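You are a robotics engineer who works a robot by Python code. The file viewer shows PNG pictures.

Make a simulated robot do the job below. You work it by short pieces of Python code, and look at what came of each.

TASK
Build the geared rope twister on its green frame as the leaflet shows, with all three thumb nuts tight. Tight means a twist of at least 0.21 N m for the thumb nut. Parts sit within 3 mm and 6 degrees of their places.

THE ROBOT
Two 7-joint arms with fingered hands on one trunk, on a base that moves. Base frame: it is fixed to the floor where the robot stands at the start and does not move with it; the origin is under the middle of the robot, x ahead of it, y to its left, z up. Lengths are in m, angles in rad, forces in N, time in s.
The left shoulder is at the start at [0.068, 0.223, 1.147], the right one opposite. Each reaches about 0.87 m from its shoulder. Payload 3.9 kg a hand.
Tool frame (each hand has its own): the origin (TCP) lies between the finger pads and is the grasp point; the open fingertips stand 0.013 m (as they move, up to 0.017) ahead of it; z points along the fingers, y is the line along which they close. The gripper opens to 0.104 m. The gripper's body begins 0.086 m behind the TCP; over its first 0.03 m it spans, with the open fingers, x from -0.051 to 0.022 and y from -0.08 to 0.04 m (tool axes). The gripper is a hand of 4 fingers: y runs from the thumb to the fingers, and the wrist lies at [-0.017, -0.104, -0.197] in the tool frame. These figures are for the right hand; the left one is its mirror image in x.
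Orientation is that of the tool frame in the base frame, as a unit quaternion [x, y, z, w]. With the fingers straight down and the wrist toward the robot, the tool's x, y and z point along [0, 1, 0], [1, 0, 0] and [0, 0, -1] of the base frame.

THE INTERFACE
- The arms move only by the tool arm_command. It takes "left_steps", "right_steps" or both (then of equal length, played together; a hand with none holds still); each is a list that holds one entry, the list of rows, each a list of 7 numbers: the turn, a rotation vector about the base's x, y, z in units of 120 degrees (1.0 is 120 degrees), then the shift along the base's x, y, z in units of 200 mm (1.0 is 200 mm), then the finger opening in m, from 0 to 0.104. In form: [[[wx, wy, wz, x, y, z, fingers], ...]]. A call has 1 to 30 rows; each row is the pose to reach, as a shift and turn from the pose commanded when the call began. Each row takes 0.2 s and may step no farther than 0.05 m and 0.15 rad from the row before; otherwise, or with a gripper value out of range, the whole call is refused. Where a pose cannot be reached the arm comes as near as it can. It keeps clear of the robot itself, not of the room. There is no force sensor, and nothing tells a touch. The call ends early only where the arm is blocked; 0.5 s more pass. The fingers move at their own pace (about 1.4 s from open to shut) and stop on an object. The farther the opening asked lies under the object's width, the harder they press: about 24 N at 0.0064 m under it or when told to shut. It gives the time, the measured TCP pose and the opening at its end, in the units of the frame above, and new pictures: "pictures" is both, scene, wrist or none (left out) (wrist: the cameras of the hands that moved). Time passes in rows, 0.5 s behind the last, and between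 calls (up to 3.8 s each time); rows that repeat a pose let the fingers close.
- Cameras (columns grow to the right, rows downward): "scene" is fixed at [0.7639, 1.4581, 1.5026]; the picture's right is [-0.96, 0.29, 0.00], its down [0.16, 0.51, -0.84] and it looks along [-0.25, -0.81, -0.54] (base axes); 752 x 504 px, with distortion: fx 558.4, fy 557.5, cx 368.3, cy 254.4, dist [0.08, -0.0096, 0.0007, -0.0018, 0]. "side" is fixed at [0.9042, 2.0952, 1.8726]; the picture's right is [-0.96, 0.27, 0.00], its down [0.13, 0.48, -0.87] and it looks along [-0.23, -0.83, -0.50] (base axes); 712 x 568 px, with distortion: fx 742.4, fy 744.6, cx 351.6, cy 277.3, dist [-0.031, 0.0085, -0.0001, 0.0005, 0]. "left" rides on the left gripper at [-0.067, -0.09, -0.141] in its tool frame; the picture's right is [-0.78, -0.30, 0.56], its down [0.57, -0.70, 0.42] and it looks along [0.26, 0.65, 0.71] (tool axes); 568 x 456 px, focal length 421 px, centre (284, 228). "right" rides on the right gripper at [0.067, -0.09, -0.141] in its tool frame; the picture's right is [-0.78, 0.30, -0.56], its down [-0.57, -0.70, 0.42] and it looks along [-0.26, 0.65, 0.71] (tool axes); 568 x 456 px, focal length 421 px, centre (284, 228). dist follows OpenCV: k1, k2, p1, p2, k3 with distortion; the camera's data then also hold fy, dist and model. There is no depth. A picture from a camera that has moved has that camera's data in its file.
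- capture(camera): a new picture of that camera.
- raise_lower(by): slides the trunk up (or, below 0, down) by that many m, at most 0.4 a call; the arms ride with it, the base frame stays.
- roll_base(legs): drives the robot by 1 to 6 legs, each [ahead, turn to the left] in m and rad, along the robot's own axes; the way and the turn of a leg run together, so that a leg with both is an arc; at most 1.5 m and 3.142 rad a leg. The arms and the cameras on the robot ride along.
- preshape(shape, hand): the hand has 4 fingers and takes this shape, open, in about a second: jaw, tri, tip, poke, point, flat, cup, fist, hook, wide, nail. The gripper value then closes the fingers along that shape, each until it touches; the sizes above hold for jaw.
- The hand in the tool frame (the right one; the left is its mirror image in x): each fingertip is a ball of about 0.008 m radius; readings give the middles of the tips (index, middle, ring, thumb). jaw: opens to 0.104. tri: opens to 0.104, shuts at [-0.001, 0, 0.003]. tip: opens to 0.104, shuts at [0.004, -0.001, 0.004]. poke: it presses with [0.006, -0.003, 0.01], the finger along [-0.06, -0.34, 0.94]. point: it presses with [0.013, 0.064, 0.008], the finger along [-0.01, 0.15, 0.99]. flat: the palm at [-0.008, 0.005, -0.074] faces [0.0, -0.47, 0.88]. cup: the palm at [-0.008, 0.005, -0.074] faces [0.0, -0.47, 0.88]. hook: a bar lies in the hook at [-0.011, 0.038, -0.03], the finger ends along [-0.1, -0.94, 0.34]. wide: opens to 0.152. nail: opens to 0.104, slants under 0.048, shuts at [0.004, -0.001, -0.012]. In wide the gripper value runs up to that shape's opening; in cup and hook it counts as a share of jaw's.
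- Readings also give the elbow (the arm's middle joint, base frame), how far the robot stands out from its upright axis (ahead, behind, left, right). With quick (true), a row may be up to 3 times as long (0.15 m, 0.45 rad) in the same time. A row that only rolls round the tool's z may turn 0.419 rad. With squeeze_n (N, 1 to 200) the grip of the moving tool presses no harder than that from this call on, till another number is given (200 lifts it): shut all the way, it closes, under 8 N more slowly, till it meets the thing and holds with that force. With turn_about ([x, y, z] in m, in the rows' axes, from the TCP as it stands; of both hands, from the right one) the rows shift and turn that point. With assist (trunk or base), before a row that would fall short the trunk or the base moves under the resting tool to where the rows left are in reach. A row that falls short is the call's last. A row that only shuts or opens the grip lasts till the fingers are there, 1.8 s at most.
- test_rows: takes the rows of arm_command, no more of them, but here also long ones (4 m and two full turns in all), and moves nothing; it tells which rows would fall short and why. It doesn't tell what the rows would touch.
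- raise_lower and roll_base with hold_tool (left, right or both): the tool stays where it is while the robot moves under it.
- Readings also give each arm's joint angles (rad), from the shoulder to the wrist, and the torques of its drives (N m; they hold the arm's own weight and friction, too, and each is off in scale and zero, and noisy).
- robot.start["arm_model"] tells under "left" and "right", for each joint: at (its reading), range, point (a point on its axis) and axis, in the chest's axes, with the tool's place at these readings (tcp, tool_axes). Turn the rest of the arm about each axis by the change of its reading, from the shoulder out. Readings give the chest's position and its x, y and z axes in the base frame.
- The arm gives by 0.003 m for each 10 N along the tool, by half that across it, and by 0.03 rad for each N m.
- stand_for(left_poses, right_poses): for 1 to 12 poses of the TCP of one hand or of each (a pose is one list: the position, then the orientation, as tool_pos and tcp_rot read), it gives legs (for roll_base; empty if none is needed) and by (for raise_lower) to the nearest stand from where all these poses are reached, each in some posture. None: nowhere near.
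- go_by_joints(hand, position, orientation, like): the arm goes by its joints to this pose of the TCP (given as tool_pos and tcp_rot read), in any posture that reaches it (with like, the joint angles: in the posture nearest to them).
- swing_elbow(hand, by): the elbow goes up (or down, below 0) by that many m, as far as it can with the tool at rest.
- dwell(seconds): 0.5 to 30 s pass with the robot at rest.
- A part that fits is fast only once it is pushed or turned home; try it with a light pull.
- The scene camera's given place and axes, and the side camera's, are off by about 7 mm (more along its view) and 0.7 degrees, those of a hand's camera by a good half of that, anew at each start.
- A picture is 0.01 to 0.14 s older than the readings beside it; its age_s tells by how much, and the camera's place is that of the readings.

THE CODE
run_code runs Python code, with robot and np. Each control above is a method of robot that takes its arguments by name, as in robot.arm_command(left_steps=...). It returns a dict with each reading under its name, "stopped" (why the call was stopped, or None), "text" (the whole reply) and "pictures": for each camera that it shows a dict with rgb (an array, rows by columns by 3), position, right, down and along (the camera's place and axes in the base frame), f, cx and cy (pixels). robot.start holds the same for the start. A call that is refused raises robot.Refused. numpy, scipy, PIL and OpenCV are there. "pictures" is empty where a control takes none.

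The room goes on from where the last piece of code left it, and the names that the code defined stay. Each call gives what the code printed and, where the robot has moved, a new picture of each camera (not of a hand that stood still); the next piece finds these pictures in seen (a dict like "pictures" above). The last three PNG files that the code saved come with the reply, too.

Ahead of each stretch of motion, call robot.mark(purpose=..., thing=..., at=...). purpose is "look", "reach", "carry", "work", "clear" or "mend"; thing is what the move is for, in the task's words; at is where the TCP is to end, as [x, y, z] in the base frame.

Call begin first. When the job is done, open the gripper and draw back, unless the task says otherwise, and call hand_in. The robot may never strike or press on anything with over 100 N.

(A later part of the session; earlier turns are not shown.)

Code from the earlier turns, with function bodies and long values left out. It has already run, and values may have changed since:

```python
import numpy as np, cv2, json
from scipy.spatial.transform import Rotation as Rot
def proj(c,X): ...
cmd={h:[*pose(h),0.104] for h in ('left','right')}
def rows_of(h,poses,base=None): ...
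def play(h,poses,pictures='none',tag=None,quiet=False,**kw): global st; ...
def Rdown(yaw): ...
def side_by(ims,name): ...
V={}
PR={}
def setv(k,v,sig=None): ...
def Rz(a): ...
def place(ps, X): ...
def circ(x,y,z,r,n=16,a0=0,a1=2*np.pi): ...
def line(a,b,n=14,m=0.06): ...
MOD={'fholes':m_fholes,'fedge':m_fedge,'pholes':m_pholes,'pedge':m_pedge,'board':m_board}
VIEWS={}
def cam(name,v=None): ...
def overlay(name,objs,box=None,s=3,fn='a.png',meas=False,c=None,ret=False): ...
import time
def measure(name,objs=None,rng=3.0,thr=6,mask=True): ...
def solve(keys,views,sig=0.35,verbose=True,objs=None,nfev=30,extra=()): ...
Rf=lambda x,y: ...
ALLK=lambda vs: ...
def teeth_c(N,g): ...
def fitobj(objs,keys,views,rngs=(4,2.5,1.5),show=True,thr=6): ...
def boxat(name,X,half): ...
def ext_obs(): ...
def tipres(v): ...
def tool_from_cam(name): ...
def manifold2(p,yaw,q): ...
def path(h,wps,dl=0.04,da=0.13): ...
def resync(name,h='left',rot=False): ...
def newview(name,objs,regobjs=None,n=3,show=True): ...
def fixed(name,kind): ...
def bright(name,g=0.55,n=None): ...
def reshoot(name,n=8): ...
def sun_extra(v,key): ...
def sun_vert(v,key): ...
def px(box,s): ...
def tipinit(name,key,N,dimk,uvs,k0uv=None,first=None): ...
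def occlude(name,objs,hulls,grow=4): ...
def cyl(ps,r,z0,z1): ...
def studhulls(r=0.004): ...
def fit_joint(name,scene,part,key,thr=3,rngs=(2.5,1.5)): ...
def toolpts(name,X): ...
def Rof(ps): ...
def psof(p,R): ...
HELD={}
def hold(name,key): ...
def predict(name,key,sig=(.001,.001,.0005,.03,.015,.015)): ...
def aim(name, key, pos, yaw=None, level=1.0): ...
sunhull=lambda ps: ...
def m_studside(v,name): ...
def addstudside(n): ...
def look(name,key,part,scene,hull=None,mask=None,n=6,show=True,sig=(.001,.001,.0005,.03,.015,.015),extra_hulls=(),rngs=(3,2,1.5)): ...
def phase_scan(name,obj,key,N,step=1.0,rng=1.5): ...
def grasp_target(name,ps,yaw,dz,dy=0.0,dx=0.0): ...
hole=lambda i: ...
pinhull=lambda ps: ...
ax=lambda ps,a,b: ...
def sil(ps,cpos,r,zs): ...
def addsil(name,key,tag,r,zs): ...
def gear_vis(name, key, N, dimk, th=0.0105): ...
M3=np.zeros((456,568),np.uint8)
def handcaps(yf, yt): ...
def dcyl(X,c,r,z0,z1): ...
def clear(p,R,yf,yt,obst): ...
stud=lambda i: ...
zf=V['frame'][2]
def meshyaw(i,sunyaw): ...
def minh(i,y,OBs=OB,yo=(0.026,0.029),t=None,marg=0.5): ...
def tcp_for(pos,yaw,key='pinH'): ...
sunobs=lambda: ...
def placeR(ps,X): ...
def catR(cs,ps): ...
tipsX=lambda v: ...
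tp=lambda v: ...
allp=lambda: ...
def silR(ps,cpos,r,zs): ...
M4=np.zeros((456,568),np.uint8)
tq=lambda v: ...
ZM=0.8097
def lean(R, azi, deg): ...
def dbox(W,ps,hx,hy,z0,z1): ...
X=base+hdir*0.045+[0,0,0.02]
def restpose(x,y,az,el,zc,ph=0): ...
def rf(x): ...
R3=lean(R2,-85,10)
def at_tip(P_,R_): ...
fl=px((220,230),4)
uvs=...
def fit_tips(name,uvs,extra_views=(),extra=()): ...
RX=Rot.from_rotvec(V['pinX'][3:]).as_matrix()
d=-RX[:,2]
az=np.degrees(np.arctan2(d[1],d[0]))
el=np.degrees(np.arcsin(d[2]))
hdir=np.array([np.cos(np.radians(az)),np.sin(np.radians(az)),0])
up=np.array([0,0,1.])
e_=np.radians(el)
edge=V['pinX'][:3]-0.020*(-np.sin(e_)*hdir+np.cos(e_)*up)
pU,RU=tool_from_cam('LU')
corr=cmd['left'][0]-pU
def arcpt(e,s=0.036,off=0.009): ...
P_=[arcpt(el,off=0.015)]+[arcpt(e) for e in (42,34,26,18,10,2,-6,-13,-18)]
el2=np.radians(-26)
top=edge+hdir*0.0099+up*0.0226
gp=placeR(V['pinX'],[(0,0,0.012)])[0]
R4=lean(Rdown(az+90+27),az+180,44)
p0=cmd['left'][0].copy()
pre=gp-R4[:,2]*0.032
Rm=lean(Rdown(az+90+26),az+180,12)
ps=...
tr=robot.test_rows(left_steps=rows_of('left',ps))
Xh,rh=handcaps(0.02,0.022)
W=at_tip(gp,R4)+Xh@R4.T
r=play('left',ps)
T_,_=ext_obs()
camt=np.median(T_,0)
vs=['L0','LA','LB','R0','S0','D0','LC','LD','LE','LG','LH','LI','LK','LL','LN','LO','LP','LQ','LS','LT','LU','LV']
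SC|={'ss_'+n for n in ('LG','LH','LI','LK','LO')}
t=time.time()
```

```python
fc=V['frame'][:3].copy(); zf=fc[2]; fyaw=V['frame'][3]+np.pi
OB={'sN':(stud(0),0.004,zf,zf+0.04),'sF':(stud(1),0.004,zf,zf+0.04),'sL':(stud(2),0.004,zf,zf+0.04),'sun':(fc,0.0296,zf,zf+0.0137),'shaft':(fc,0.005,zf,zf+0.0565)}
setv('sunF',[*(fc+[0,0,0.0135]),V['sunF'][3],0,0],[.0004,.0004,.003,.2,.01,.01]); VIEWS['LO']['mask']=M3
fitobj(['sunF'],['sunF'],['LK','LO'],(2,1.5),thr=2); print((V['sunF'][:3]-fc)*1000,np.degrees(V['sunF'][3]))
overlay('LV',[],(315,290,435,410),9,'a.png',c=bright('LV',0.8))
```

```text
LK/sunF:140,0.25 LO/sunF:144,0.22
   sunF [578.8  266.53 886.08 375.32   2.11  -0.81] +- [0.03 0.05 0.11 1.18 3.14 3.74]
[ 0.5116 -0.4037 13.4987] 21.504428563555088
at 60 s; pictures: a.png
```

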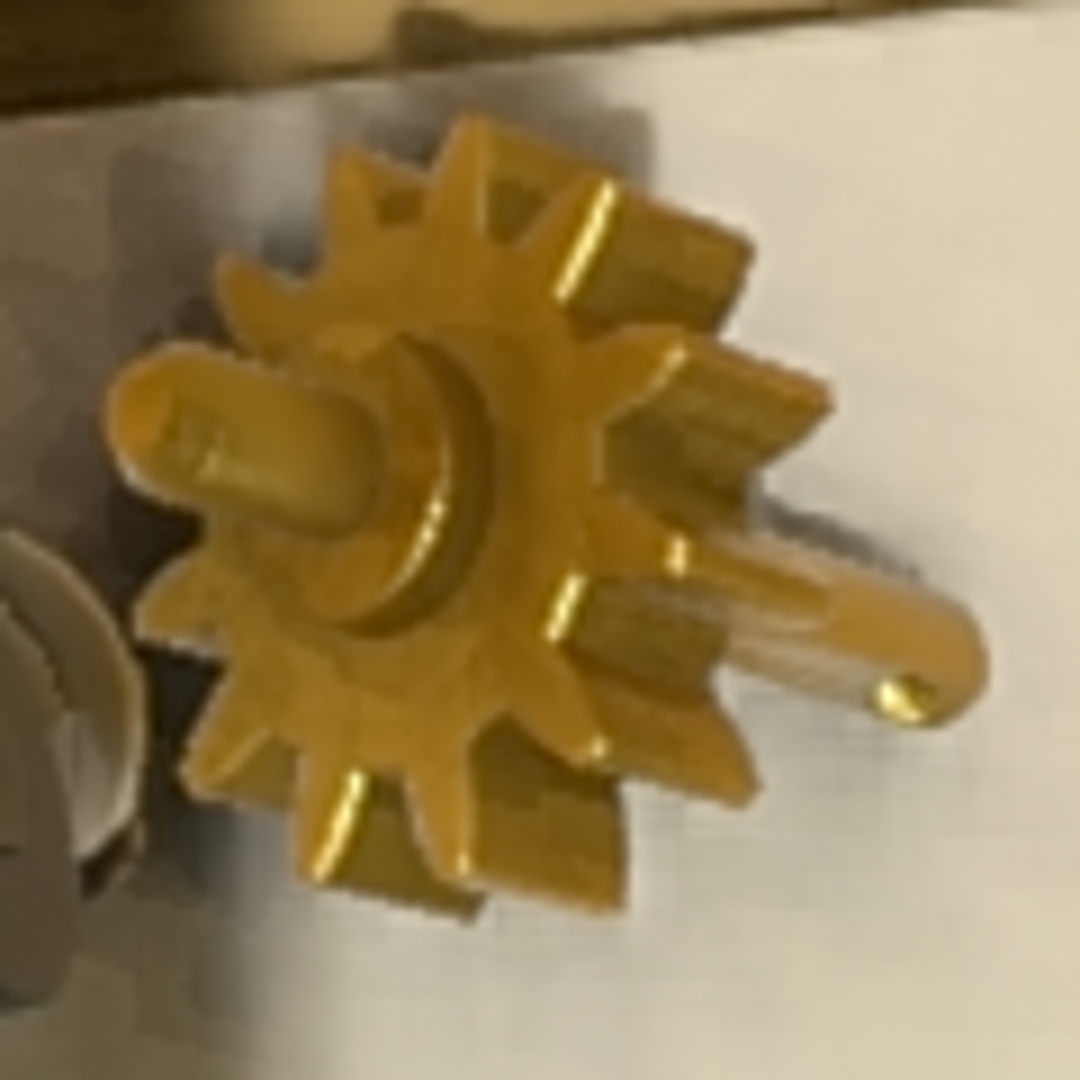

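```python
fl=px((315,290),9)
uvs=np.array([fl(*u) for u in [(228,258),(345,152),(478,118),(603,182),(678,338),(680,553),(597,752),(457,872),(315,878),(192,782),(137,622)]])
tipsX=lambda v: placeR(v['pinX'],[Rz(np.pi*k/6)@(v['gdim'][0],0,0) for k in range(12)])
VIEWS['LV']['pts']={'xq':(tq,fl(140,410),0.7),'xs':(tp,fl(962,665),1.0)}; VIEWS['LV']['mask']=np.zeros((456,568),np.uint8)
zc=[lambda v:(v['pinX'][2]-(ZM+0.0228))/0.0008]
fit_tips('LV',uvs,extra=zc)
MOD['pinXs']=lambda v: catR([silR(v['pinX'],cam('LV')['position'],0.0039,np.r_[np.linspace(0.006,0.014,5),np.linspace(-0.043,-0.034,4)])],v['pinX'])
VIEWS['LV']['pts'].pop('xt')
for rg in (2,1.5):
    measure('LV',['pinXt','pinXs'],rng=rg,thr=2); solve(['pinX'],['LV'],objs=['pinXt','pinXs','xq','xs'],extra=zc,verbose=rg<2)
RX=Rot.from_rotvec(V['pinX'][3:]).as_matrix(); d=-RX[:,2]; az=np.degrees(np.arctan2(d[1],d[0])); el=np.degrees(np.arcsin(d[2])); print(az,el,tp(V),tq(V))
overlay('LV',['pinXt','pinXs',placeR(V['pinX'],[(0,0,z) for z in np.arange(0,0.0201,0.002)])],(315,290,435,410),9,'a.png',c=bright('LV',0.8))
pV,RV=tool_from_cam('LV'); print(pV,cmd['left'][0])
```

```text
LV/xq:2,0.94 LV/xs:2,0.28 LV/xt:22,0.34
   pinX [  728.1    320.16   832.15  -129.92 -1507.93 -2425.25] +- [ 0.2   0.22  0.63 11.38 10.54  6.47]
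LV/pinXt:92,0.45 LV/pinXs:18,0.69 LV/xq:2,0.99 LV/xs:2,0.48
   pinX [  727.69   320.65   833.12  -122.17 -1496.75 -2431.58] +- [0.17 0.19 0.58 5.91 6.88 3.81]
-85.13926897645766 -27.310701025967475 [[0.7313 0.2782 0.8111]] [[0.7263 0.3375 0.8418]]
[0.7232 0.3604 0.8562] [0.724  0.3584 0.8584]
at 60 s; pictures: a.png
```

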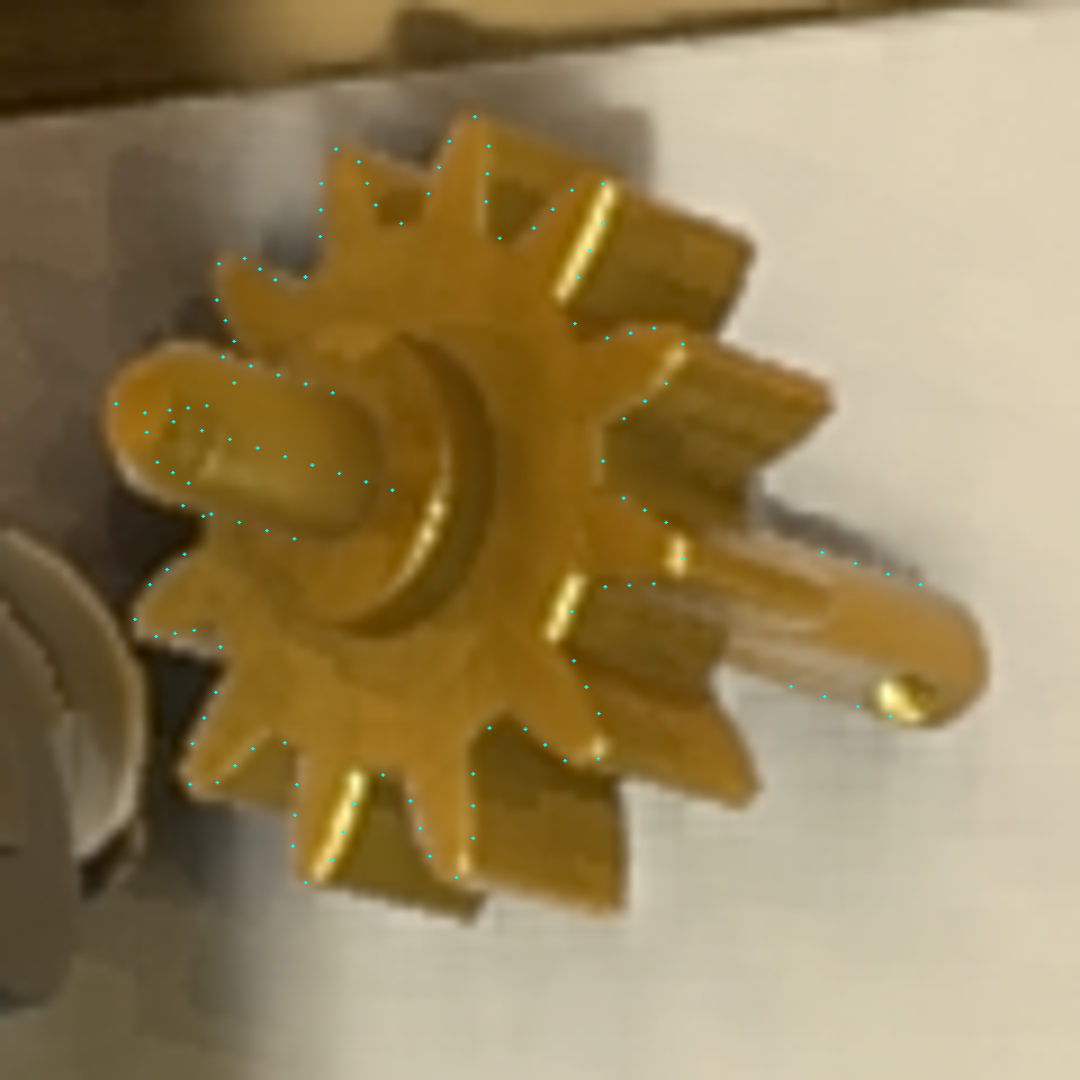

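```python
tipmid=np.array([-0.0036,-0.0011,0.0035])
gp=placeR(V['pinX'],[(0,0,0.0113)])[0]; R4=lean(Rdown(az+90+27),az+180,44)
corr=cmd['left'][0]-pV
r=play('left',path('left',[(at_tip(gp-R4[:,2]*0.012,R4),R4,0.022,1),(at_tip(gp,R4),R4,0.022,2)])); print(r['left_fingertips'])
look('LW',None,None,[],mask=M4)
for rg in (3,2,1.5):
    measure('LW',['board','pinXt'],rng=rg,thr=2); solve(['d_LW'],['LW'],verbose=rg<2)
p,R=tool_from_cam('LW'); print('grip pt in tool',R.T@(gp-p)*1000)
overlay('LW',['pinXt',placeR(V['pinX'],[(0,0,z) for z in np.arange(0,0.0201,0.002)]),toolpts('LW',r['left_fingertips'])],(230,250,390,410),6.5,'a.png',c=bright('LW',0.7))
```

```text
t=61.4 left pos [0.7256 0.334  0.8402] err [-0.9555  0.312  -0.2233] rot err [-0.0013 -0.0001  0.0035] gap 0.0209 stopped None
   q [ 0.737  0.291  0.398  1.012  0.513 -1.288  0.487] tau [17.65  6.    0.55  8.02 -0.23  0.56  0.  ] chest [-0.0002, -0.0008, 1.1667]
[[-0.0085, 0.0181, 0.0052], [0.0112, -0.0042, -0.0459], [0.0305, -0.0077, -0.054], [0.0002, -0.021, 0.0033]]
LW tool [725.4688 334.5394 839.4384] err [-1.0867  0.8514 -0.9849] rot [ 0.0011 -0.002   0.0013]
LW/board:53,0.21 LW/pinXt:58,0.78
   d_LW [ 0.5  -0.51 -0.06  0.39 -0.67  2.56] +- [0.26 0.3  0.28 1.24 1.11 1.05]
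grip pt in tool [-1.478  -0.0732  3.4291]
at 61 s; pictures: scene, left, side, a.png
```

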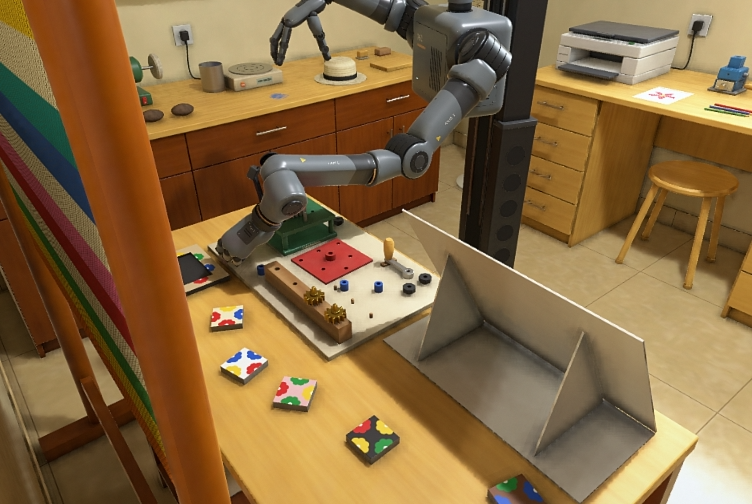

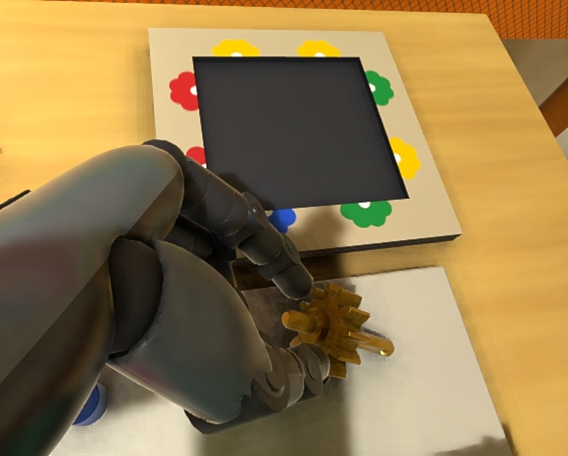

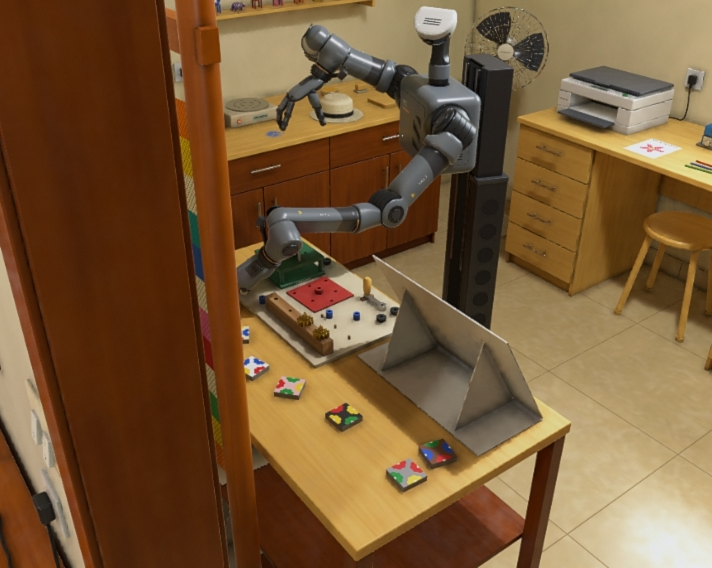

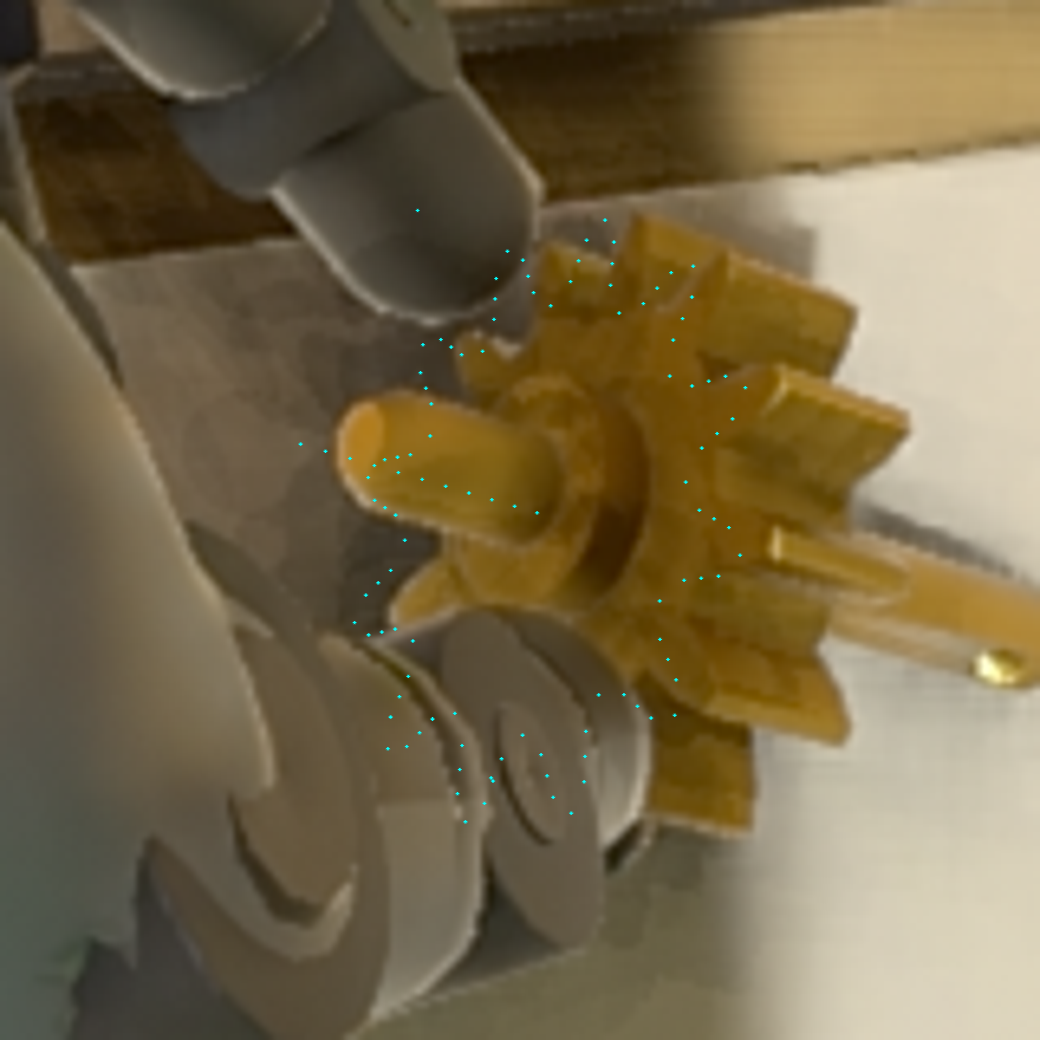

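```python
V['d_LW']=np.zeros(6); VIEWS['LW']['meas']={}; fitobj(['board'],['d_LW'],['LW'],(3,2,1.5))
old=V['pinX'].copy()
fl=px((230,250),6.5)
uvs=np.array([fl(*u) for u in [(462,337),(550,246),(640,217),(728,258),(780,372),(778,546),(712,708)]])
VIEWS['LW']['pts']={'xq':(tq,fl(362,438),0.7)}
fit_tips('LW',uvs,extra=zc)
MOD['pinXs']=lambda v: catR([silR(v['pinX'],cam('LW')['position'],0.0039,np.r_[np.linspace(0.006,0.014,5),np.linspace(-0.043,-0.034,4)])],v['pinX'])
VIEWS['LW']['pts'].pop('xt')
M5=np.zeros((456,568),np.uint8); cv2.fillPoly(M5,[np.array([(0,195),(150,132),(245,160),(315,270),(312,295),(295,302),(255,290),(275,345),(305,342),(325,350),(333,370),(325,400),(250,456),(0,456)])],1); VIEWS['LW']['mask']=M5
for rg in (2,1.5):
    measure('LW',['pinXt','pinXs'],rng=rg,thr=2); solve(['pinX'],['LW'],objs=['pinXt','pinXs','xq','xs'],extra=zc,verbose=rg<2)
RX=Rot.from_rotvec(V['pinX'][3:]).as_matrix(); d=-RX[:,2]; az=np.degrees(np.arctan2(d[1],d[0])); el=np.degrees(np.arcsin(d[2])); print(az,el,(V['pinX']-old)[:3]*1000)
gp=placeR(V['pinX'],[(0,0,0.0113)])[0]
p,R=tool_from_cam('LW'); print('tool',p*1000,'grip pt in tool',R.T@(gp-p)*1000,'axis in tool',R.T@d)
overlay('LW',['pinXt','pinXs','board',placeR(V['pinX'],[(0,0,z) for z in np.arange(0,0.0201,0.002)]),toolpts('LW',r['left_fingertips'])],(180,40,440,410),3.5,'a.png',c=bright('LW',0.7))
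```

```text
LW/board:53,0.16
   d_LW [ 0.17 -0.28 -0.48  0.13 -1.4   2.13] +- [0.4  0.34 0.32 1.29 1.38 1.32]
LW/xq:2,1.00 LW/xt:14,0.47
   pinX [  728.78   317.92   832.29  -125.16 -1520.31 -2421.72] +- [ 0.28  0.22  0.71 16.75 16.76 12.11]
LW/pinXt:61,0.42 LW/pinXs:17,0.58 LW/xq:2,1.64
   pinX [  728.78   318.33   832.33  -135.02 -1514.67 -2421.5 ] +- [0.21 0.15 0.65 5.68 6.94 4.44]
-85.57202515940406 -26.456893641710206 [ 1.089  -2.3199 -0.783 ]
tool [725.5532 334.1417 840.068 ] grip pt in tool [-2.988   0.6487  6.0568] axis in tool [-0.2925 -0.1601  0.9428]
at 61 s; pictures: a.png
```

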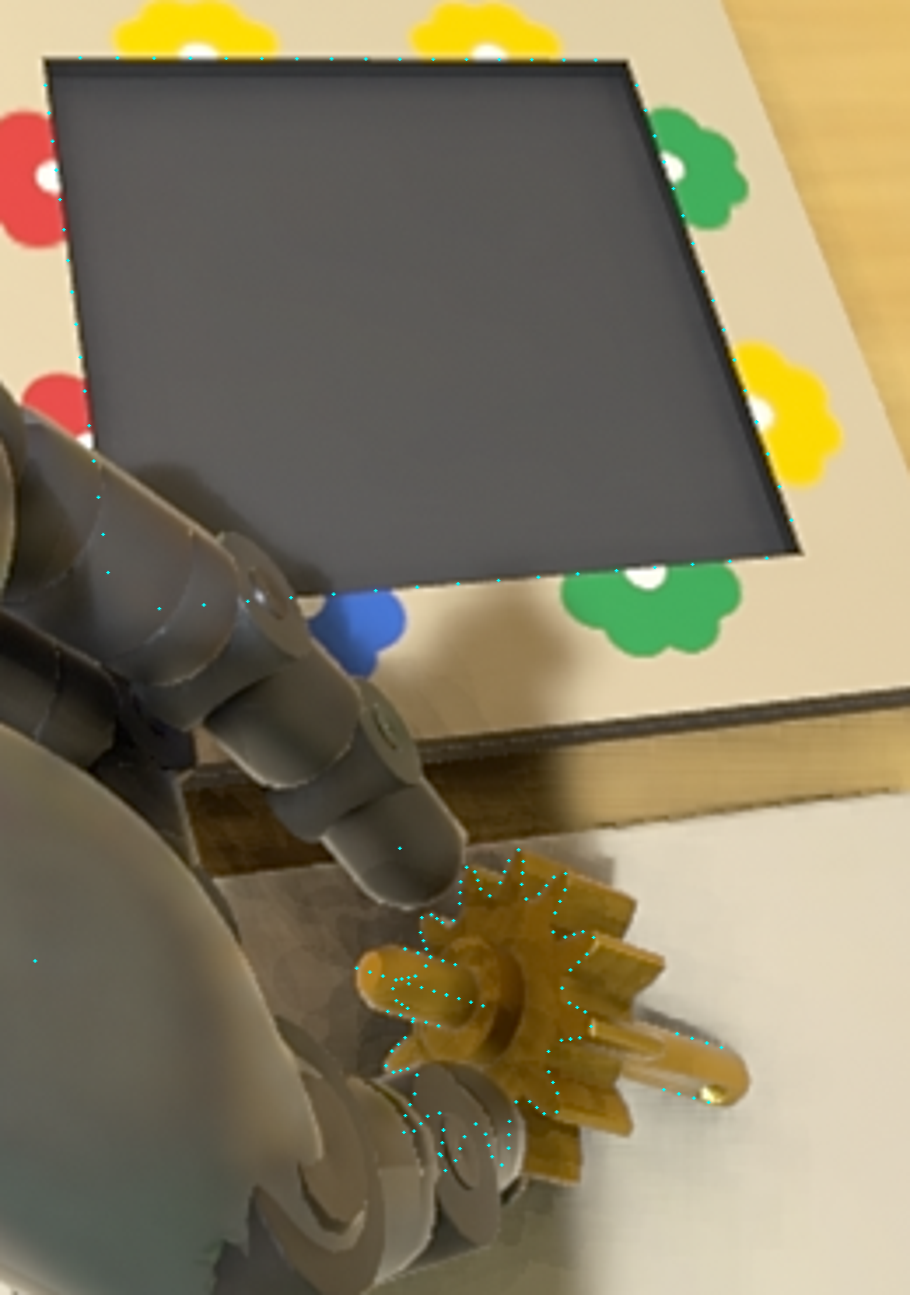

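```python
p0=cmd['left'][0].copy(); dt=R.T@(gp-p)-tipmid; print(dt)
p1=p0+R@(dt*[1,1,0]); p2=p0+R@dt
r=play('left',[(p1,R4,0.012),(p2,R4,0.012),(p2,R4,0.0)],squeeze_n=10); print(r['left_fingertips'])
look('LX',None,None,[],mask=M4)
overlay('LX',['pinXt',placeR(V['pinX'],[(0,0,z) for z in np.arange(0,0.0201,0.002)]),toolpts('LX',r['left_fingertips'])],(230,250,410,410),6.5,'a.png',c=bright('LX',0.7))
```

```text
[0.0006 0.0017 0.0026]
t=62.8 left pos [0.7285 0.3319 0.8372] err [ 0.5927 -1.0869 -0.4573] rot err [-0.0023 -0.0017  0.0041] gap 0.0079 stopped None
   q [ 0.744  0.293  0.396  0.993  0.513 -1.276  0.483] tau [18.12  6.74  0.5   7.63 -0.1   0.41 -0.07] chest [-0.0003, -0.0006, 1.1667]
[[-0.0068, 0.0071, 0.0028], [0.011, -0.0032, -0.0542], [0.0302, -0.0067, -0.0619], [-0.0006, -0.0116, 0.0022]]
LX tool [727.6408 332.4465 837.7326] err [-0.2665 -0.5404  0.0753] rot [-0.0013 -0.0009  0.0036]
at 63 s; pictures: scene, left, side, a.png
```

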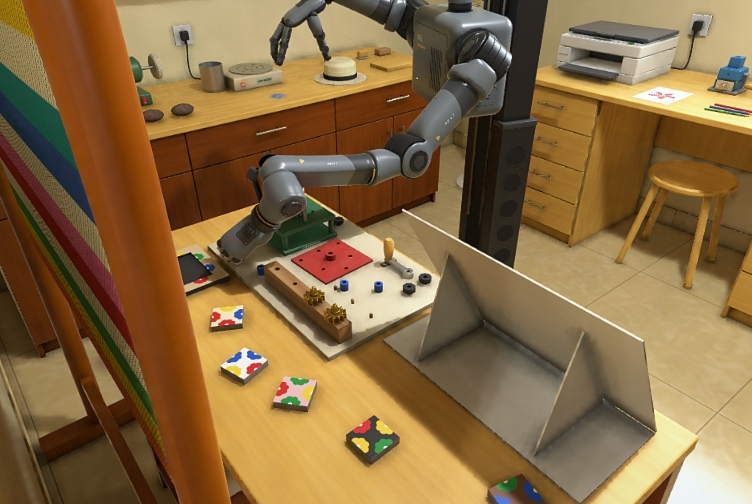

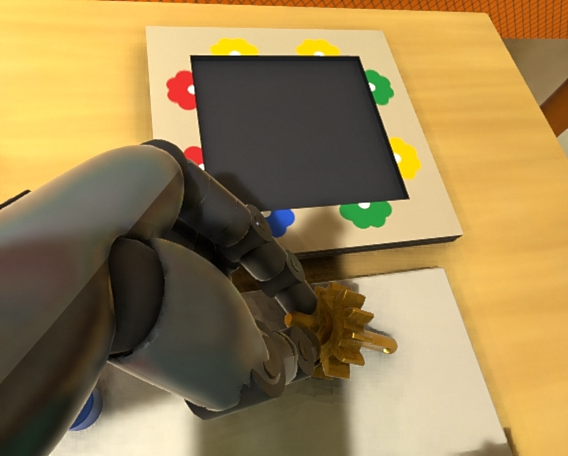

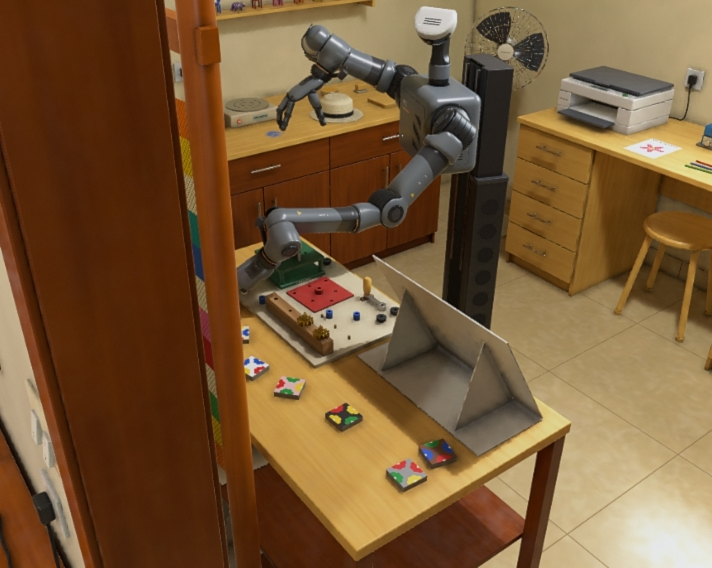

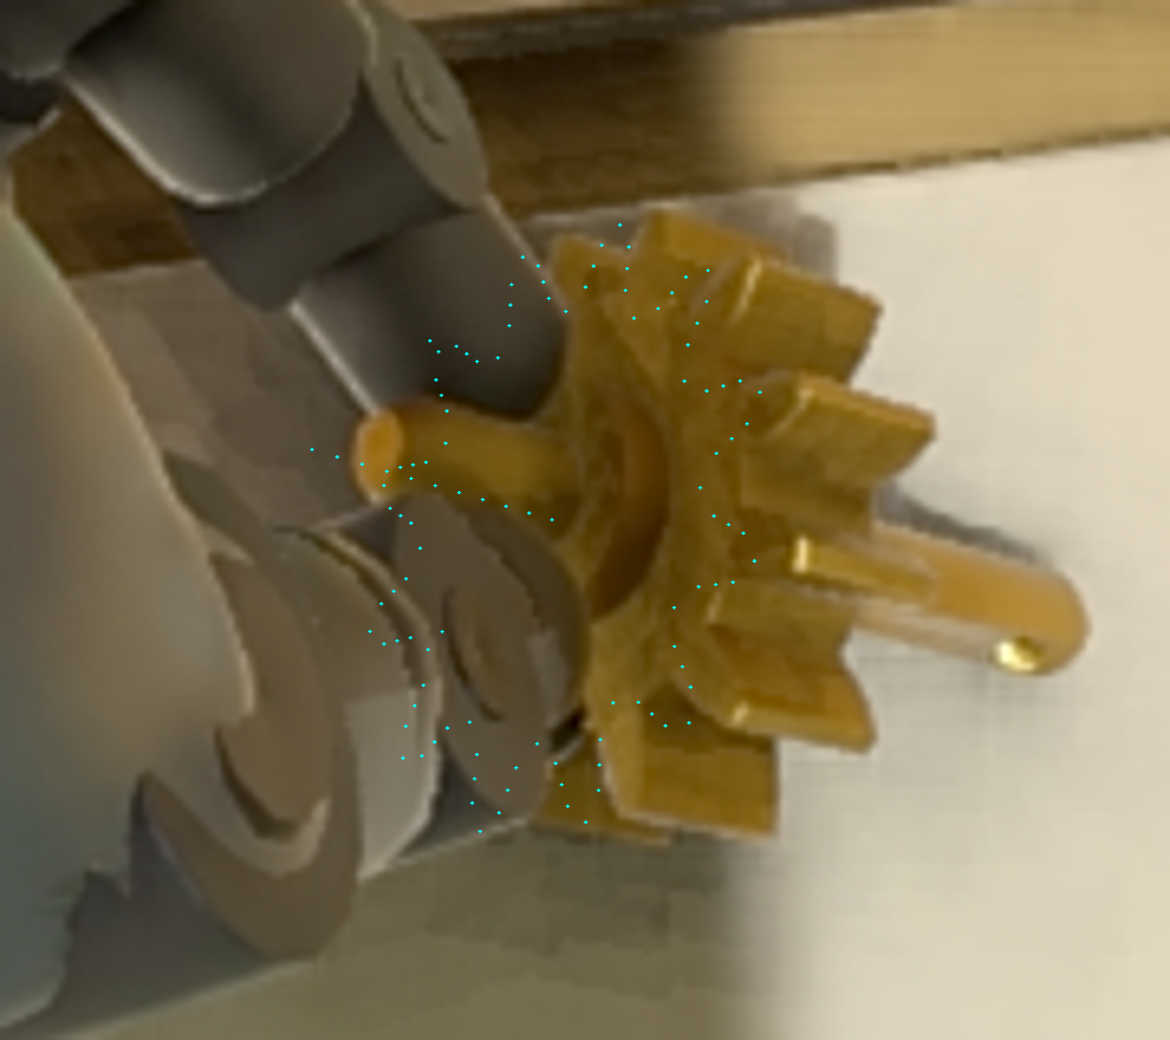

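```python
fitobj(['board'],['d_LX'],['LX'],(3,2,1.5))
old=V['pinX'].copy(); fl=px((230,250),6.5)
uvs=np.array([fl(*u) for u in [(567,238),(660,215),(750,260),(802,378),(802,552),(738,712),(628,808)]])
VIEWS['LX']['pts']={'xq':(tq,fl(378,447),0.7)}
fit_tips('LX',uvs,extra=zc)
MOD['pinXs']=lambda v: catR([silR(v['pinX'],cam('LX')['position'],0.0039,np.r_[np.linspace(-0.043,-0.034,4)])],v['pinX'])
VIEWS['LX']['pts'].pop('xt')
M6=np.zeros((456,568),np.uint8); cv2.fillPoly(M6,[np.array([(0,195),(150,132),(245,160),(316,295),(314,315),(300,320),(322,340),(321,365),(312,385),(200,425),(0,456)])],1); VIEWS['LX']['mask']=M6
for rg in (2,1.5):
    measure('LX',['pinXt','pinXs'],rng=rg,thr=2); solve(['pinX'],['LX'],objs=['pinXt','pinXs','xq','xs'],extra=zc,verbose=rg<2)
RX=Rot.from_rotvec(V['pinX'][3:]).as_matrix(); d=-RX[:,2]; az=np.degrees(np.arctan2(d[1],d[0])); el=np.degrees(np.arcsin(d[2])); print(az,el,(V['pinX']-old)[:3]*1000)
for k in (0,3):
    w_=RX.T@(toolpts('LX',r['left_fingertips'])[k]-V['pinX'][:3])*1000; print(k,w_,np.hypot(w_[0],w_[1]))
```

```text
LX/board:53,0.18
   d_LX [-0.43 -0.24 -0.31  0.3   0.66  0.55] +- [0.4  0.35 0.31 1.3  1.39 1.3 ]
LX/xq:2,0.96 LX/xt:14,0.45
   pinX [  730.43   315.89   832.23   -94.88 -1527.4  -2423.16] +- [ 0.28  0.24  0.68 19.69 22.43 13.14]
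LX/pinXt:51,0.39 LX/pinXs:8,0.52 LX/xq:2,1.56
   pinX [  730.44   316.45   832.45   -71.33 -1509.11 -2435.45] +- [ 0.23  0.16  0.65  7.51 12.83  8.63]
-83.43739737703106 -27.047196608397698 [ 1.6539 -1.8849  0.1196]
0 [-8.3308  0.9411 13.7037] 8.383743334152362
3 [11.3337 -0.3995 13.7484] 11.340737611105467
at 63 s; pictures: none, as the robot has not moved
```

```python
pX,RXt=tool_from_cam('LX'); HELD['pinH']=(RXt.T@(V['pinX'][:3]-pX),RXt.T@RX)
T0=tp(V)[0]; axr=np.cross(-d,[0,0,1.]); ang=np.arcsin(np.linalg.norm(axr)); axr/=np.linalg.norm(axr); print(np.degrees(ang))
corr=cmd['left'][0]-pX; R0=cmd['left'][1]; poses=[]; n=10
for k in range(1,n+1):
    Q=Rot.from_rotvec(axr*ang*k/n).as_matrix(); poses.append((T0+Q@(pX-T0)+corr+[0,0,0.0015+0.006*(k/n)**2],Q@R0,0))
robot.mark(purpose='mend',thing='fallen pinion',at=[float(x) for x in poses[-1][0]])
r=play('left',poses); print(r['left_fingertips'])
look('LY','pinH',None,[],pinhull,M6); fitobj(['board'],['d_LY'],['LY'],(3,2,1.5)); predict('LY','pinH')
fixed('S13','S')
side_by([overlay('LY',['pinH'],(240,250,420,410),4.5,c=bright('LY',0.7),ret=True),overlay('S13',[ax(V['pinH'],-0.048,0.02)],boxat('S13',V['pinH'][:3],30),12,c=bright('S13',0.7),ret=True)],'a.png')
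```

```text
62.95280339160234
t=65.3 left pos [0.7366 0.2759 0.8836] err [ 2.1954 -0.6098  0.3372] rot err [ 0.0057 -0.0054  0.0038] gap 0.006 stopped None
   q [ 0.824  0.19  -0.274  0.991 -0.363 -1.431  0.819] tau [20.1   2.77  3.11  7.13 -1.37  0.46  0.01] chest [-0.0, -0.0008, 1.1667]
[[-0.0075, 0.005, 0.0033], [0.0114, -0.002, -0.0579], [0.0298, -0.0055, -0.0651], [0.0002, -0.0106, 0.0017]]
LY tool [735.2707 275.7456 884.0447] err [ 0.8661 -0.7642  0.7819] rot [ 0.0076 -0.006   0.0026]
LY/board:55,0.11
   d_LY [-0.02  0.1  -0.11  0.64  0.05 -0.18] +- [0.41 0.38 0.4  1.25 1.22 1.42]
at 65 s; pictures: scene, left, side, a.png
```

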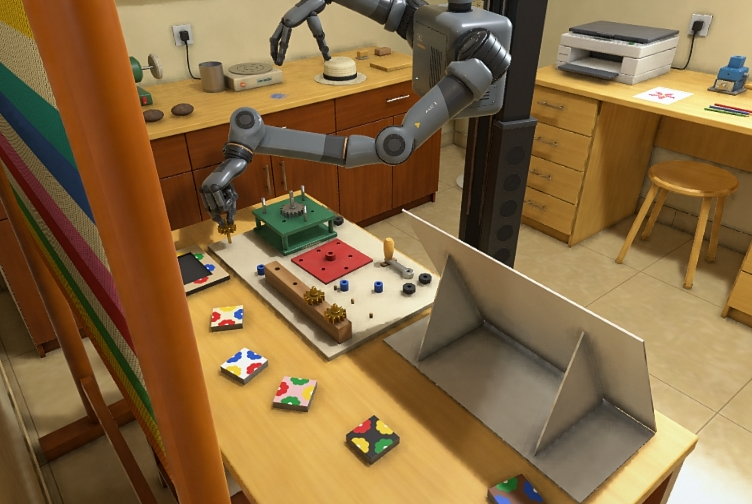

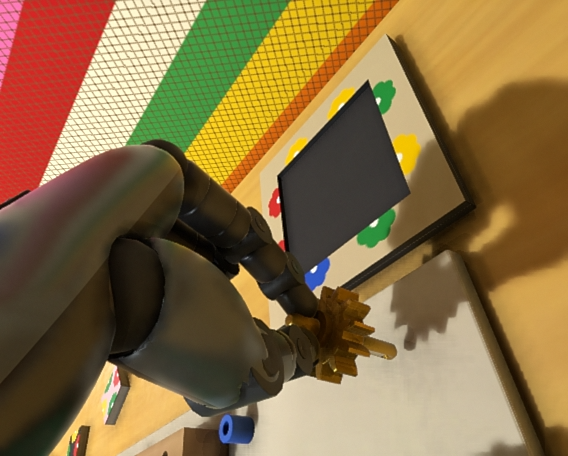

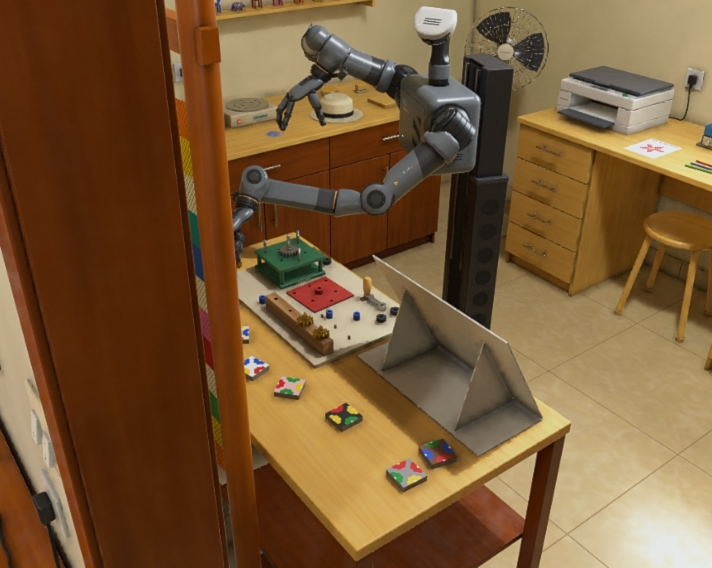

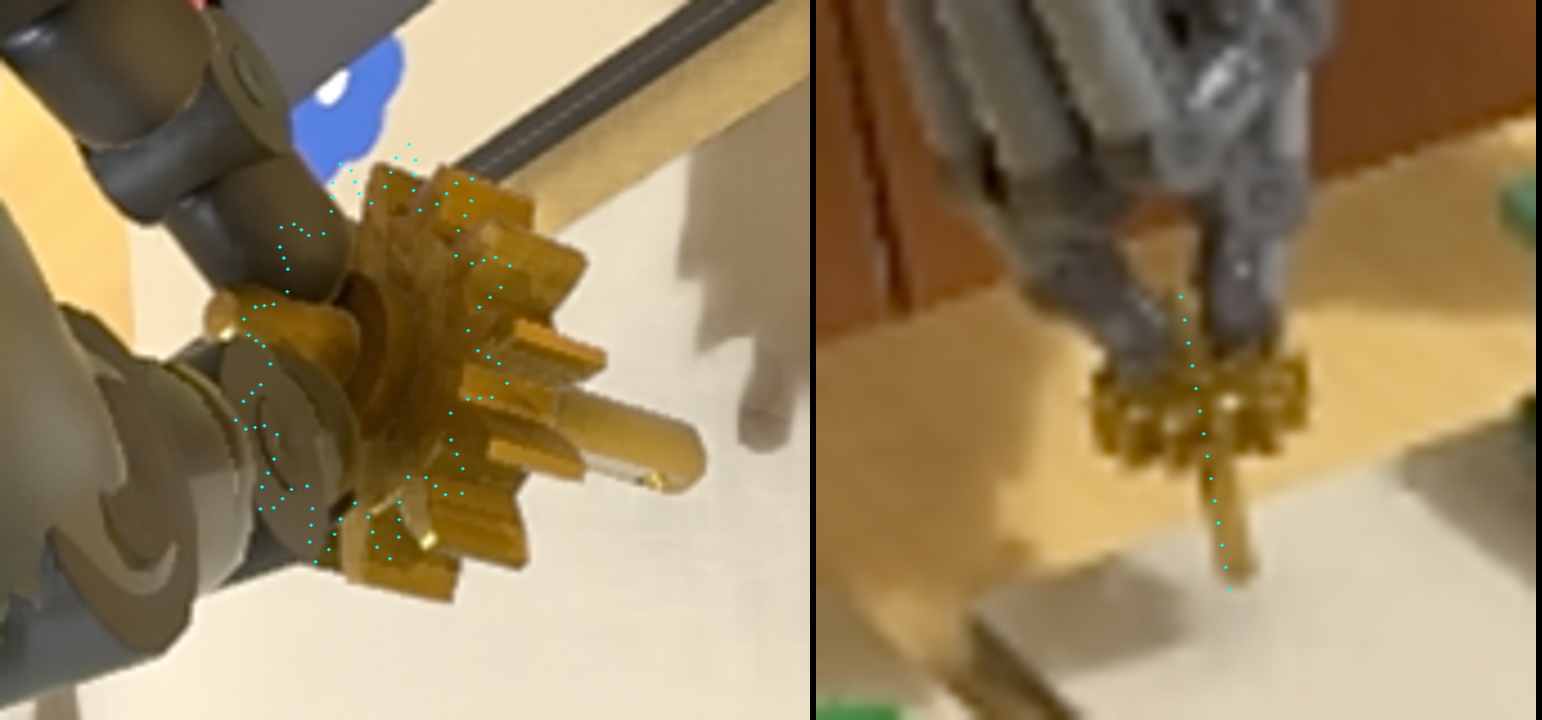

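```python
overlay('LY',[],(275,275,405,395),9,'a.png',c=bright('LY',0.7))
```

```text
at 65 s; pictures: a.png
```

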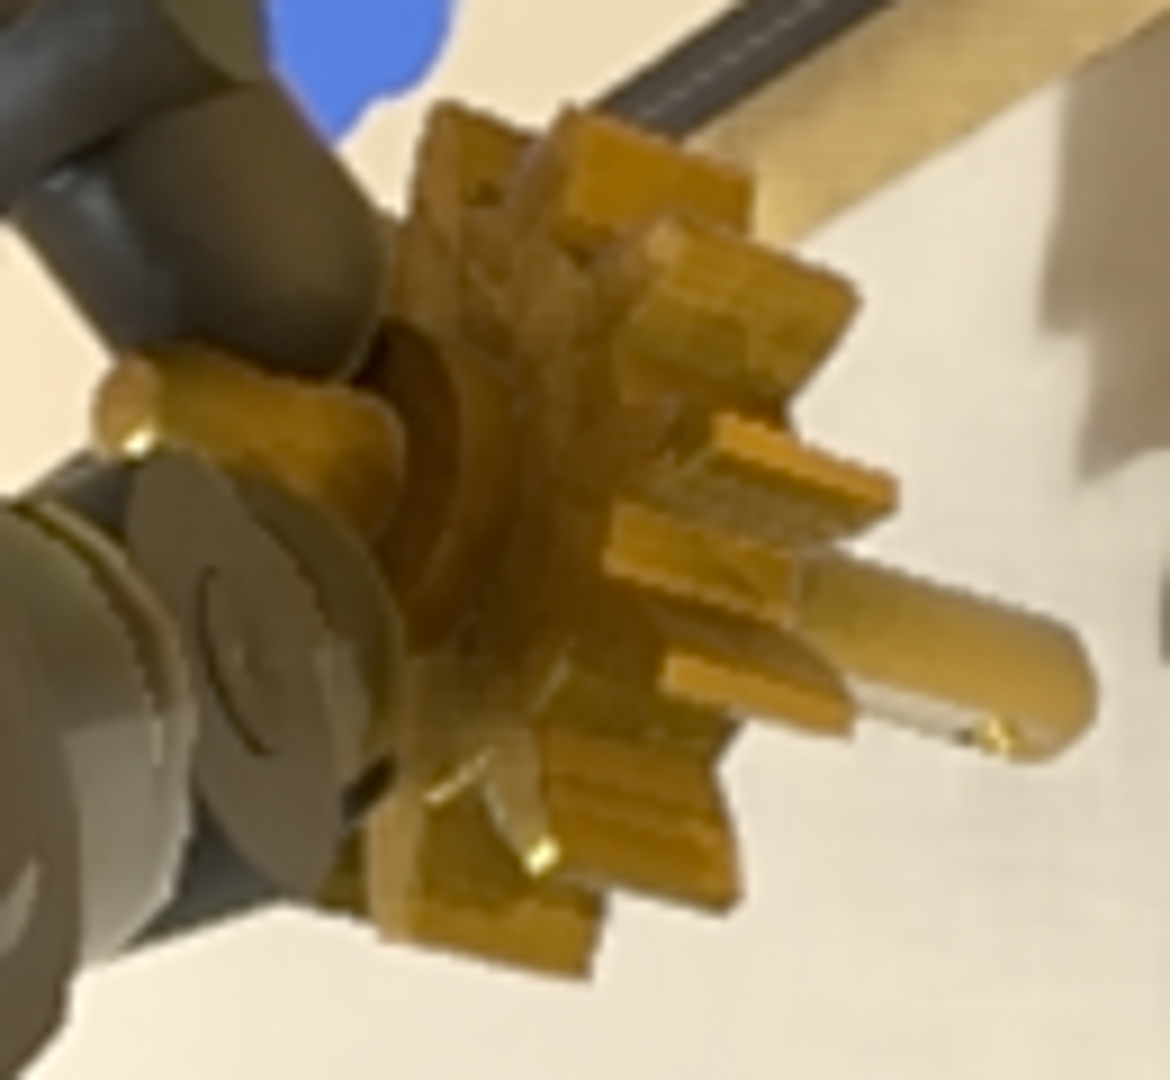

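```python
setv('gd2',[0.0105,0.0038,0.0078,0.0039,0.0156,0.019,0.0023,0.0445,0.048])  # thick, collar z, collar r, pin r, pin cyl end, pin tip, tip r, shaft cyl end, shaft tip
def pin_inside(X,g,h,eps=0.00025):
    r=np.hypot(X[...,0],X[...,1]); z=X[...,2]; a=(np.arctan2(X[...,1],X[...,0])+np.pi/12)%(np.pi/6)-np.pi/12
    u=r*np.cos(a); w=np.abs(r*np.sin(a)); tooth=(u<g[0]-eps)&(w<g[3]+(g[2]-g[3])*(u-g[1])/(g[0]-g[1])-eps)
    gear=(z<-eps)&(z>-h[0]+eps)&((r<g[1]-eps)|tooth)
    col=(r<h[2]-eps)&(z<h[1]-eps)&(z>-h[0]-h[1]+eps)
    rp=np.where(z>0,np.interp(z,[h[4],h[5]],[h[3],h[6]]),np.interp(-z,[h[7],h[8]],[h[3],h[6]]))
    return gear|col|((r<rp-eps)&(z<h[5]-eps)&(z>-h[8]+eps))
_wc={}
def pin_wire(g,h):
    k=(tuple(g),tuple(h))
    if k not in _wc:
        if len(_wc)>300:_wc.clear()
        X,T=teeth_c(12,g)[0]; cs=[(X,T),(X-[0,0,h[0]],T)]
        for kk in range(12):
            R_=Rz(np.pi*kk/6)
            for s in (1,-1): cs.append(line(R_@(g[0],s*g[2],0),R_@(g[0],s*g[2],-h[0]),4,0.15))
        cs+=[circ(0,0,h[1],h[2],20),circ(0,0,h[5],h[6],10),circ(0,0,-h[8],h[6],10),circ(0,0,-h[7],h[3],12)]
        _wc[k]=(np.vstack([c[0] for c in cs]),np.vstack([c[1] for c in cs]))
    return _wc[k]
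def pin_local(v,R_,p_,cpos):
    g,h=v['gdim'],v['gd2']; X,T=pin_wire(g,h); c=R_.T@(cpos-p_); D_=np.hypot(c[0],c[1]); dd=-c[:2]/D_; S_=[]
    zs=np.r_[np.linspace(0.0055,0.0145,5),np.linspace(-0.043,-0.017,10)]
    for sg in (1,-1):
        o=h[3]*(sg*np.array([-dd[1],dd[0]])*np.sqrt(1-(h[3]/D_)**2)-dd*h[3]/D_); S_.append(np.c_[np.tile(o,(len(zs),1)),zs])
    S_=np.vstack(S_); return np.vstack([X,S_]),np.vstack([T,np.tile([0,0,1.],(len(S_),1))]),c
def addpin(name,key,rot=Rof):
    nm=f'W{key}_{name}'; cpos=np.array(cam(name)['position'])
    def m(v):
        R_=rot(v[key]); X,T,_=pin_local(v,R_,v[key][:3],cpos); return X@R_.T+v[key][:3],T@R_.T
    MOD[nm]=m
    def vis():
        X,T,c=pin_local(V,rot(V[key]),V[key][:3],cpos); dr=c-X; dr/=np.linalg.norm(dr,axis=1)[:,None]
        ok=~pin_inside(X[:,None]+dr[:,None]*np.arange(0.0004,0.06,0.0004)[None,:,None],V['gdim'],V['gd2']).any(1)
        ex=VIEWS[name].get('exvis',{}).get(key)
        VIEWS[name].setdefault('use',{})[nm]=ok if ex is None else ok&ex(MOD[nm](V)[0]); return ok
    VIS[nm]=vis; vis(); return nm
VIS={}
def edge_score(name,nm):
    w=VIEWS[name]
    if 'gx' not in w:
        im=cv2.GaussianBlur(np.sqrt(w['img']+4),(0,0),0.8); w['gx']=cv2.Sobel(im,cv2.CV_32F,1,0,ksize=3); w['gy']=cv2.Sobel(im,cv2.CV_32F,0,1,ksize=3)
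    c=cam(name); X,T=MOD[nm](V); ok=w['use'][nm] if nm in w.get('use',{}) else np.ones(len(X),bool); X,T=X[ok],T[ok]
    u=proj(c,X); t=proj(c,X+T*1e-4)-u; t/=np.linalg.norm(t,axis=1)[:,None]+1e-12; u=u.astype(np.float32); H,W=w['img'].shape[:2]
    mk=w.get('mask',np.zeros((H,W),np.uint8)); ok=mk[np.clip(u[:,1],0,H-1).astype(int),np.clip(u[:,0],0,W-1).astype(int)]==0
    G=cv2.remap(w['gx'],u[None,:,0],u[None,:,1],1)[0]*-t[:,1:2]+cv2.remap(w['gy'],u[None,:,0],u[None,:,1],1)[0]*t[:,0:1]
    return float(np.sqrt(np.linalg.norm(G,axis=1))[ok].mean())
def fitpin(name,key,others=(),scan=True,show=True,rngs=(3,2,1.5),extra=(),spread=(0.001,0.03)):
    nm=addpin(name,key); v0=V[key].copy()
    if scan:
        from scipy.optimize import minimize
        cands=[]; nd=len(v0)
        for a in np.radians(np.arange(-15,15,5)):
            V[key]=v0.copy(); V[key][3]+=a; VIS[nm](); b=V[key].copy(); sc_=np.r_[[spread[0]]*2,0.0003,0.04,[spread[1]]*2][:nd]
            def f(x): V[key]=b+x*sc_; return -edge_score(name,nm)+0.004*(x@x)
            o=minimize(f,np.zeros(nd),method='Powell',options=dict(xtol=0.1,ftol=2e-3,maxfev=220)); cands.append((o.fun,b+o.x*sc_))
        cands.sort(key=lambda c:c[0]); V[key]=cands[0][1]
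        if show: print('scan',[(round(c[0],2),round(np.degrees(c[1][3]),1)) for c in cands])
    nms=[nm]+[addpin(o,key) for o in others]
    for i,rg in enumerate(rngs):
        for n_,m_ in zip([name,*others],nms): VIS[m_](); measure(n_,[m_],rng=rg if n_==name else min(rg,2),thr=2 if n_==name else 8)
        solve([key],[name,*others],objs=nms+['pts_'+key],verbose=show and i==len(rngs)-1,nfev=8,extra=extra)
    return nm
def visX(name,nm): return MOD[nm](V)[0][VIEWS[name]['use'][nm]]
fl=px((275,275),9)
M7=np.zeros((456,568),np.uint8); cv2.fillPoly(M7,[np.array([(0,195),(150,132),(245,160),(319,298),(316,316),(300,318),(288,314),(284,326),(298,325),(314,333),(321,346),(319,366),(311,376),(200,425),(0,456)])],1); VIEWS['LY']['mask']=M7
PR['pinH']=(V['pinH'].copy(),np.array([.003,.003,.0015,.5,.1,.1]))
tipsH=lambda v: place(v['pinH'],[Rz(np.pi*k/6)@(v['gdim'][0],0,0) for k in range(12)])
V['pinH'][3]-=np.radians(13)
uvs=np.array([fl(*u) for u in [(445,103),(572,108),(668,220),(720,430),(667,675),(540,858),(385,938)]])
u=proj(cam('LY'),tipsH(V)); k0=np.linalg.norm(u-uvs[3],axis=1).argmin(); ids=[(k0+3-i)%12 for i in range(7)]
VIEWS['LY']['pts']={'pts_pinH':(lambda v:np.vstack([tipsH(v)[ids],place(v['pinH'],[(0,0,0.019)])]),np.vstack([uvs,fl(127,405)]),0.7)}
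solve(['pinH'],['LY'],objs=['pts_pinH']); VIEWS['LY']['pts']={}
t=time.time(); nm=fitpin('LY','pinH',scan=False,rngs=(2,1.5)); print(time.time()-t)
rotR=lambda ps:Rot.from_rotvec(ps[3:]).as_matrix()
nx=addpin('LX','pinX',rotR); measure('LX',[nx],rng=1.5,thr=2)
PR['gd2']=(V['gd2'].copy(),np.array([.0005,.0005,.0003,.0002,.0005,.0005,.0003,.001,.001])); PR['gdim']=(V['gdim'].copy(),np.array([.00005,.0003,.0003,.0003]))
for it in range(2):
    solve(['pinH','pinX','gd2','gdim'],['LY','LX'],objs=[nm,nx],extra=zc,nfev=5,verbose=it==1)
    for n_,m_ in (('LY',nm),('LX',nx)): VIS[m_](); measure(n_,[m_],rng=1.5,thr=2)
overlay('LY',[visX('LY',nm)],(275,275,405,395),9,'a.png',c=bright('LY',0.7))
hold('LY','pinH'); print(np.degrees(V['pinH'][3:]))
for k in (0,3):
    w_=Rof(V['pinH']).T@(toolpts('LY',r['left_fingertips'])[k]-V['pinH'][:3])*1000; print(k,w_,np.hypot(w_[0],w_[1]))
```

```text
LY/pts_pinH:16,0.59
   pinH [  735.25   273.87   865.63 -3043.47     3.56    36.59] +- [ 0.25  0.8   0.68 11.74 18.35 11.83]
LY/WpinH_LY:141,0.57
   pinH [  735.     272.73   866.77 -3035.86   -10.56    42.81] +- [0.1  0.37 0.34 3.63 4.57 2.42]
0.16999292373657227
LY/WpinH_LY:149,0.33 LX/WpinX_LX:154,0.37
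   pinH [  735.03   272.8    866.73 -3039.54    -4.54    41.78] +- [0.11 0.45 0.39 3.1  6.18 2.3 ]
   pinX [  729.94   316.72   833.91   -76.51 -1526.47 -2427.91] +- [0.15 0.13 0.48 4.12 7.7  4.82]
   gd2 [11.48  3.96  7.93  3.96 15.6  18.42  2.42 44.94 47.16] +- [0.14 0.18 0.15 0.05 0.5  0.34 0.17 0.38 0.44]
   gdim [20.57 14.35  0.87  2.64] +- [0.04 0.11 0.04 0.09]
in hand [-7.5799 -3.7981 15.4035]
[-174.1527   -0.26      2.3941]
0 [-7.5228  0.159  12.9341] 7.524454418932659
3 [ 9.8982  0.9353 13.9903] 9.94232959160252
at 65 s; pictures: a.png
```

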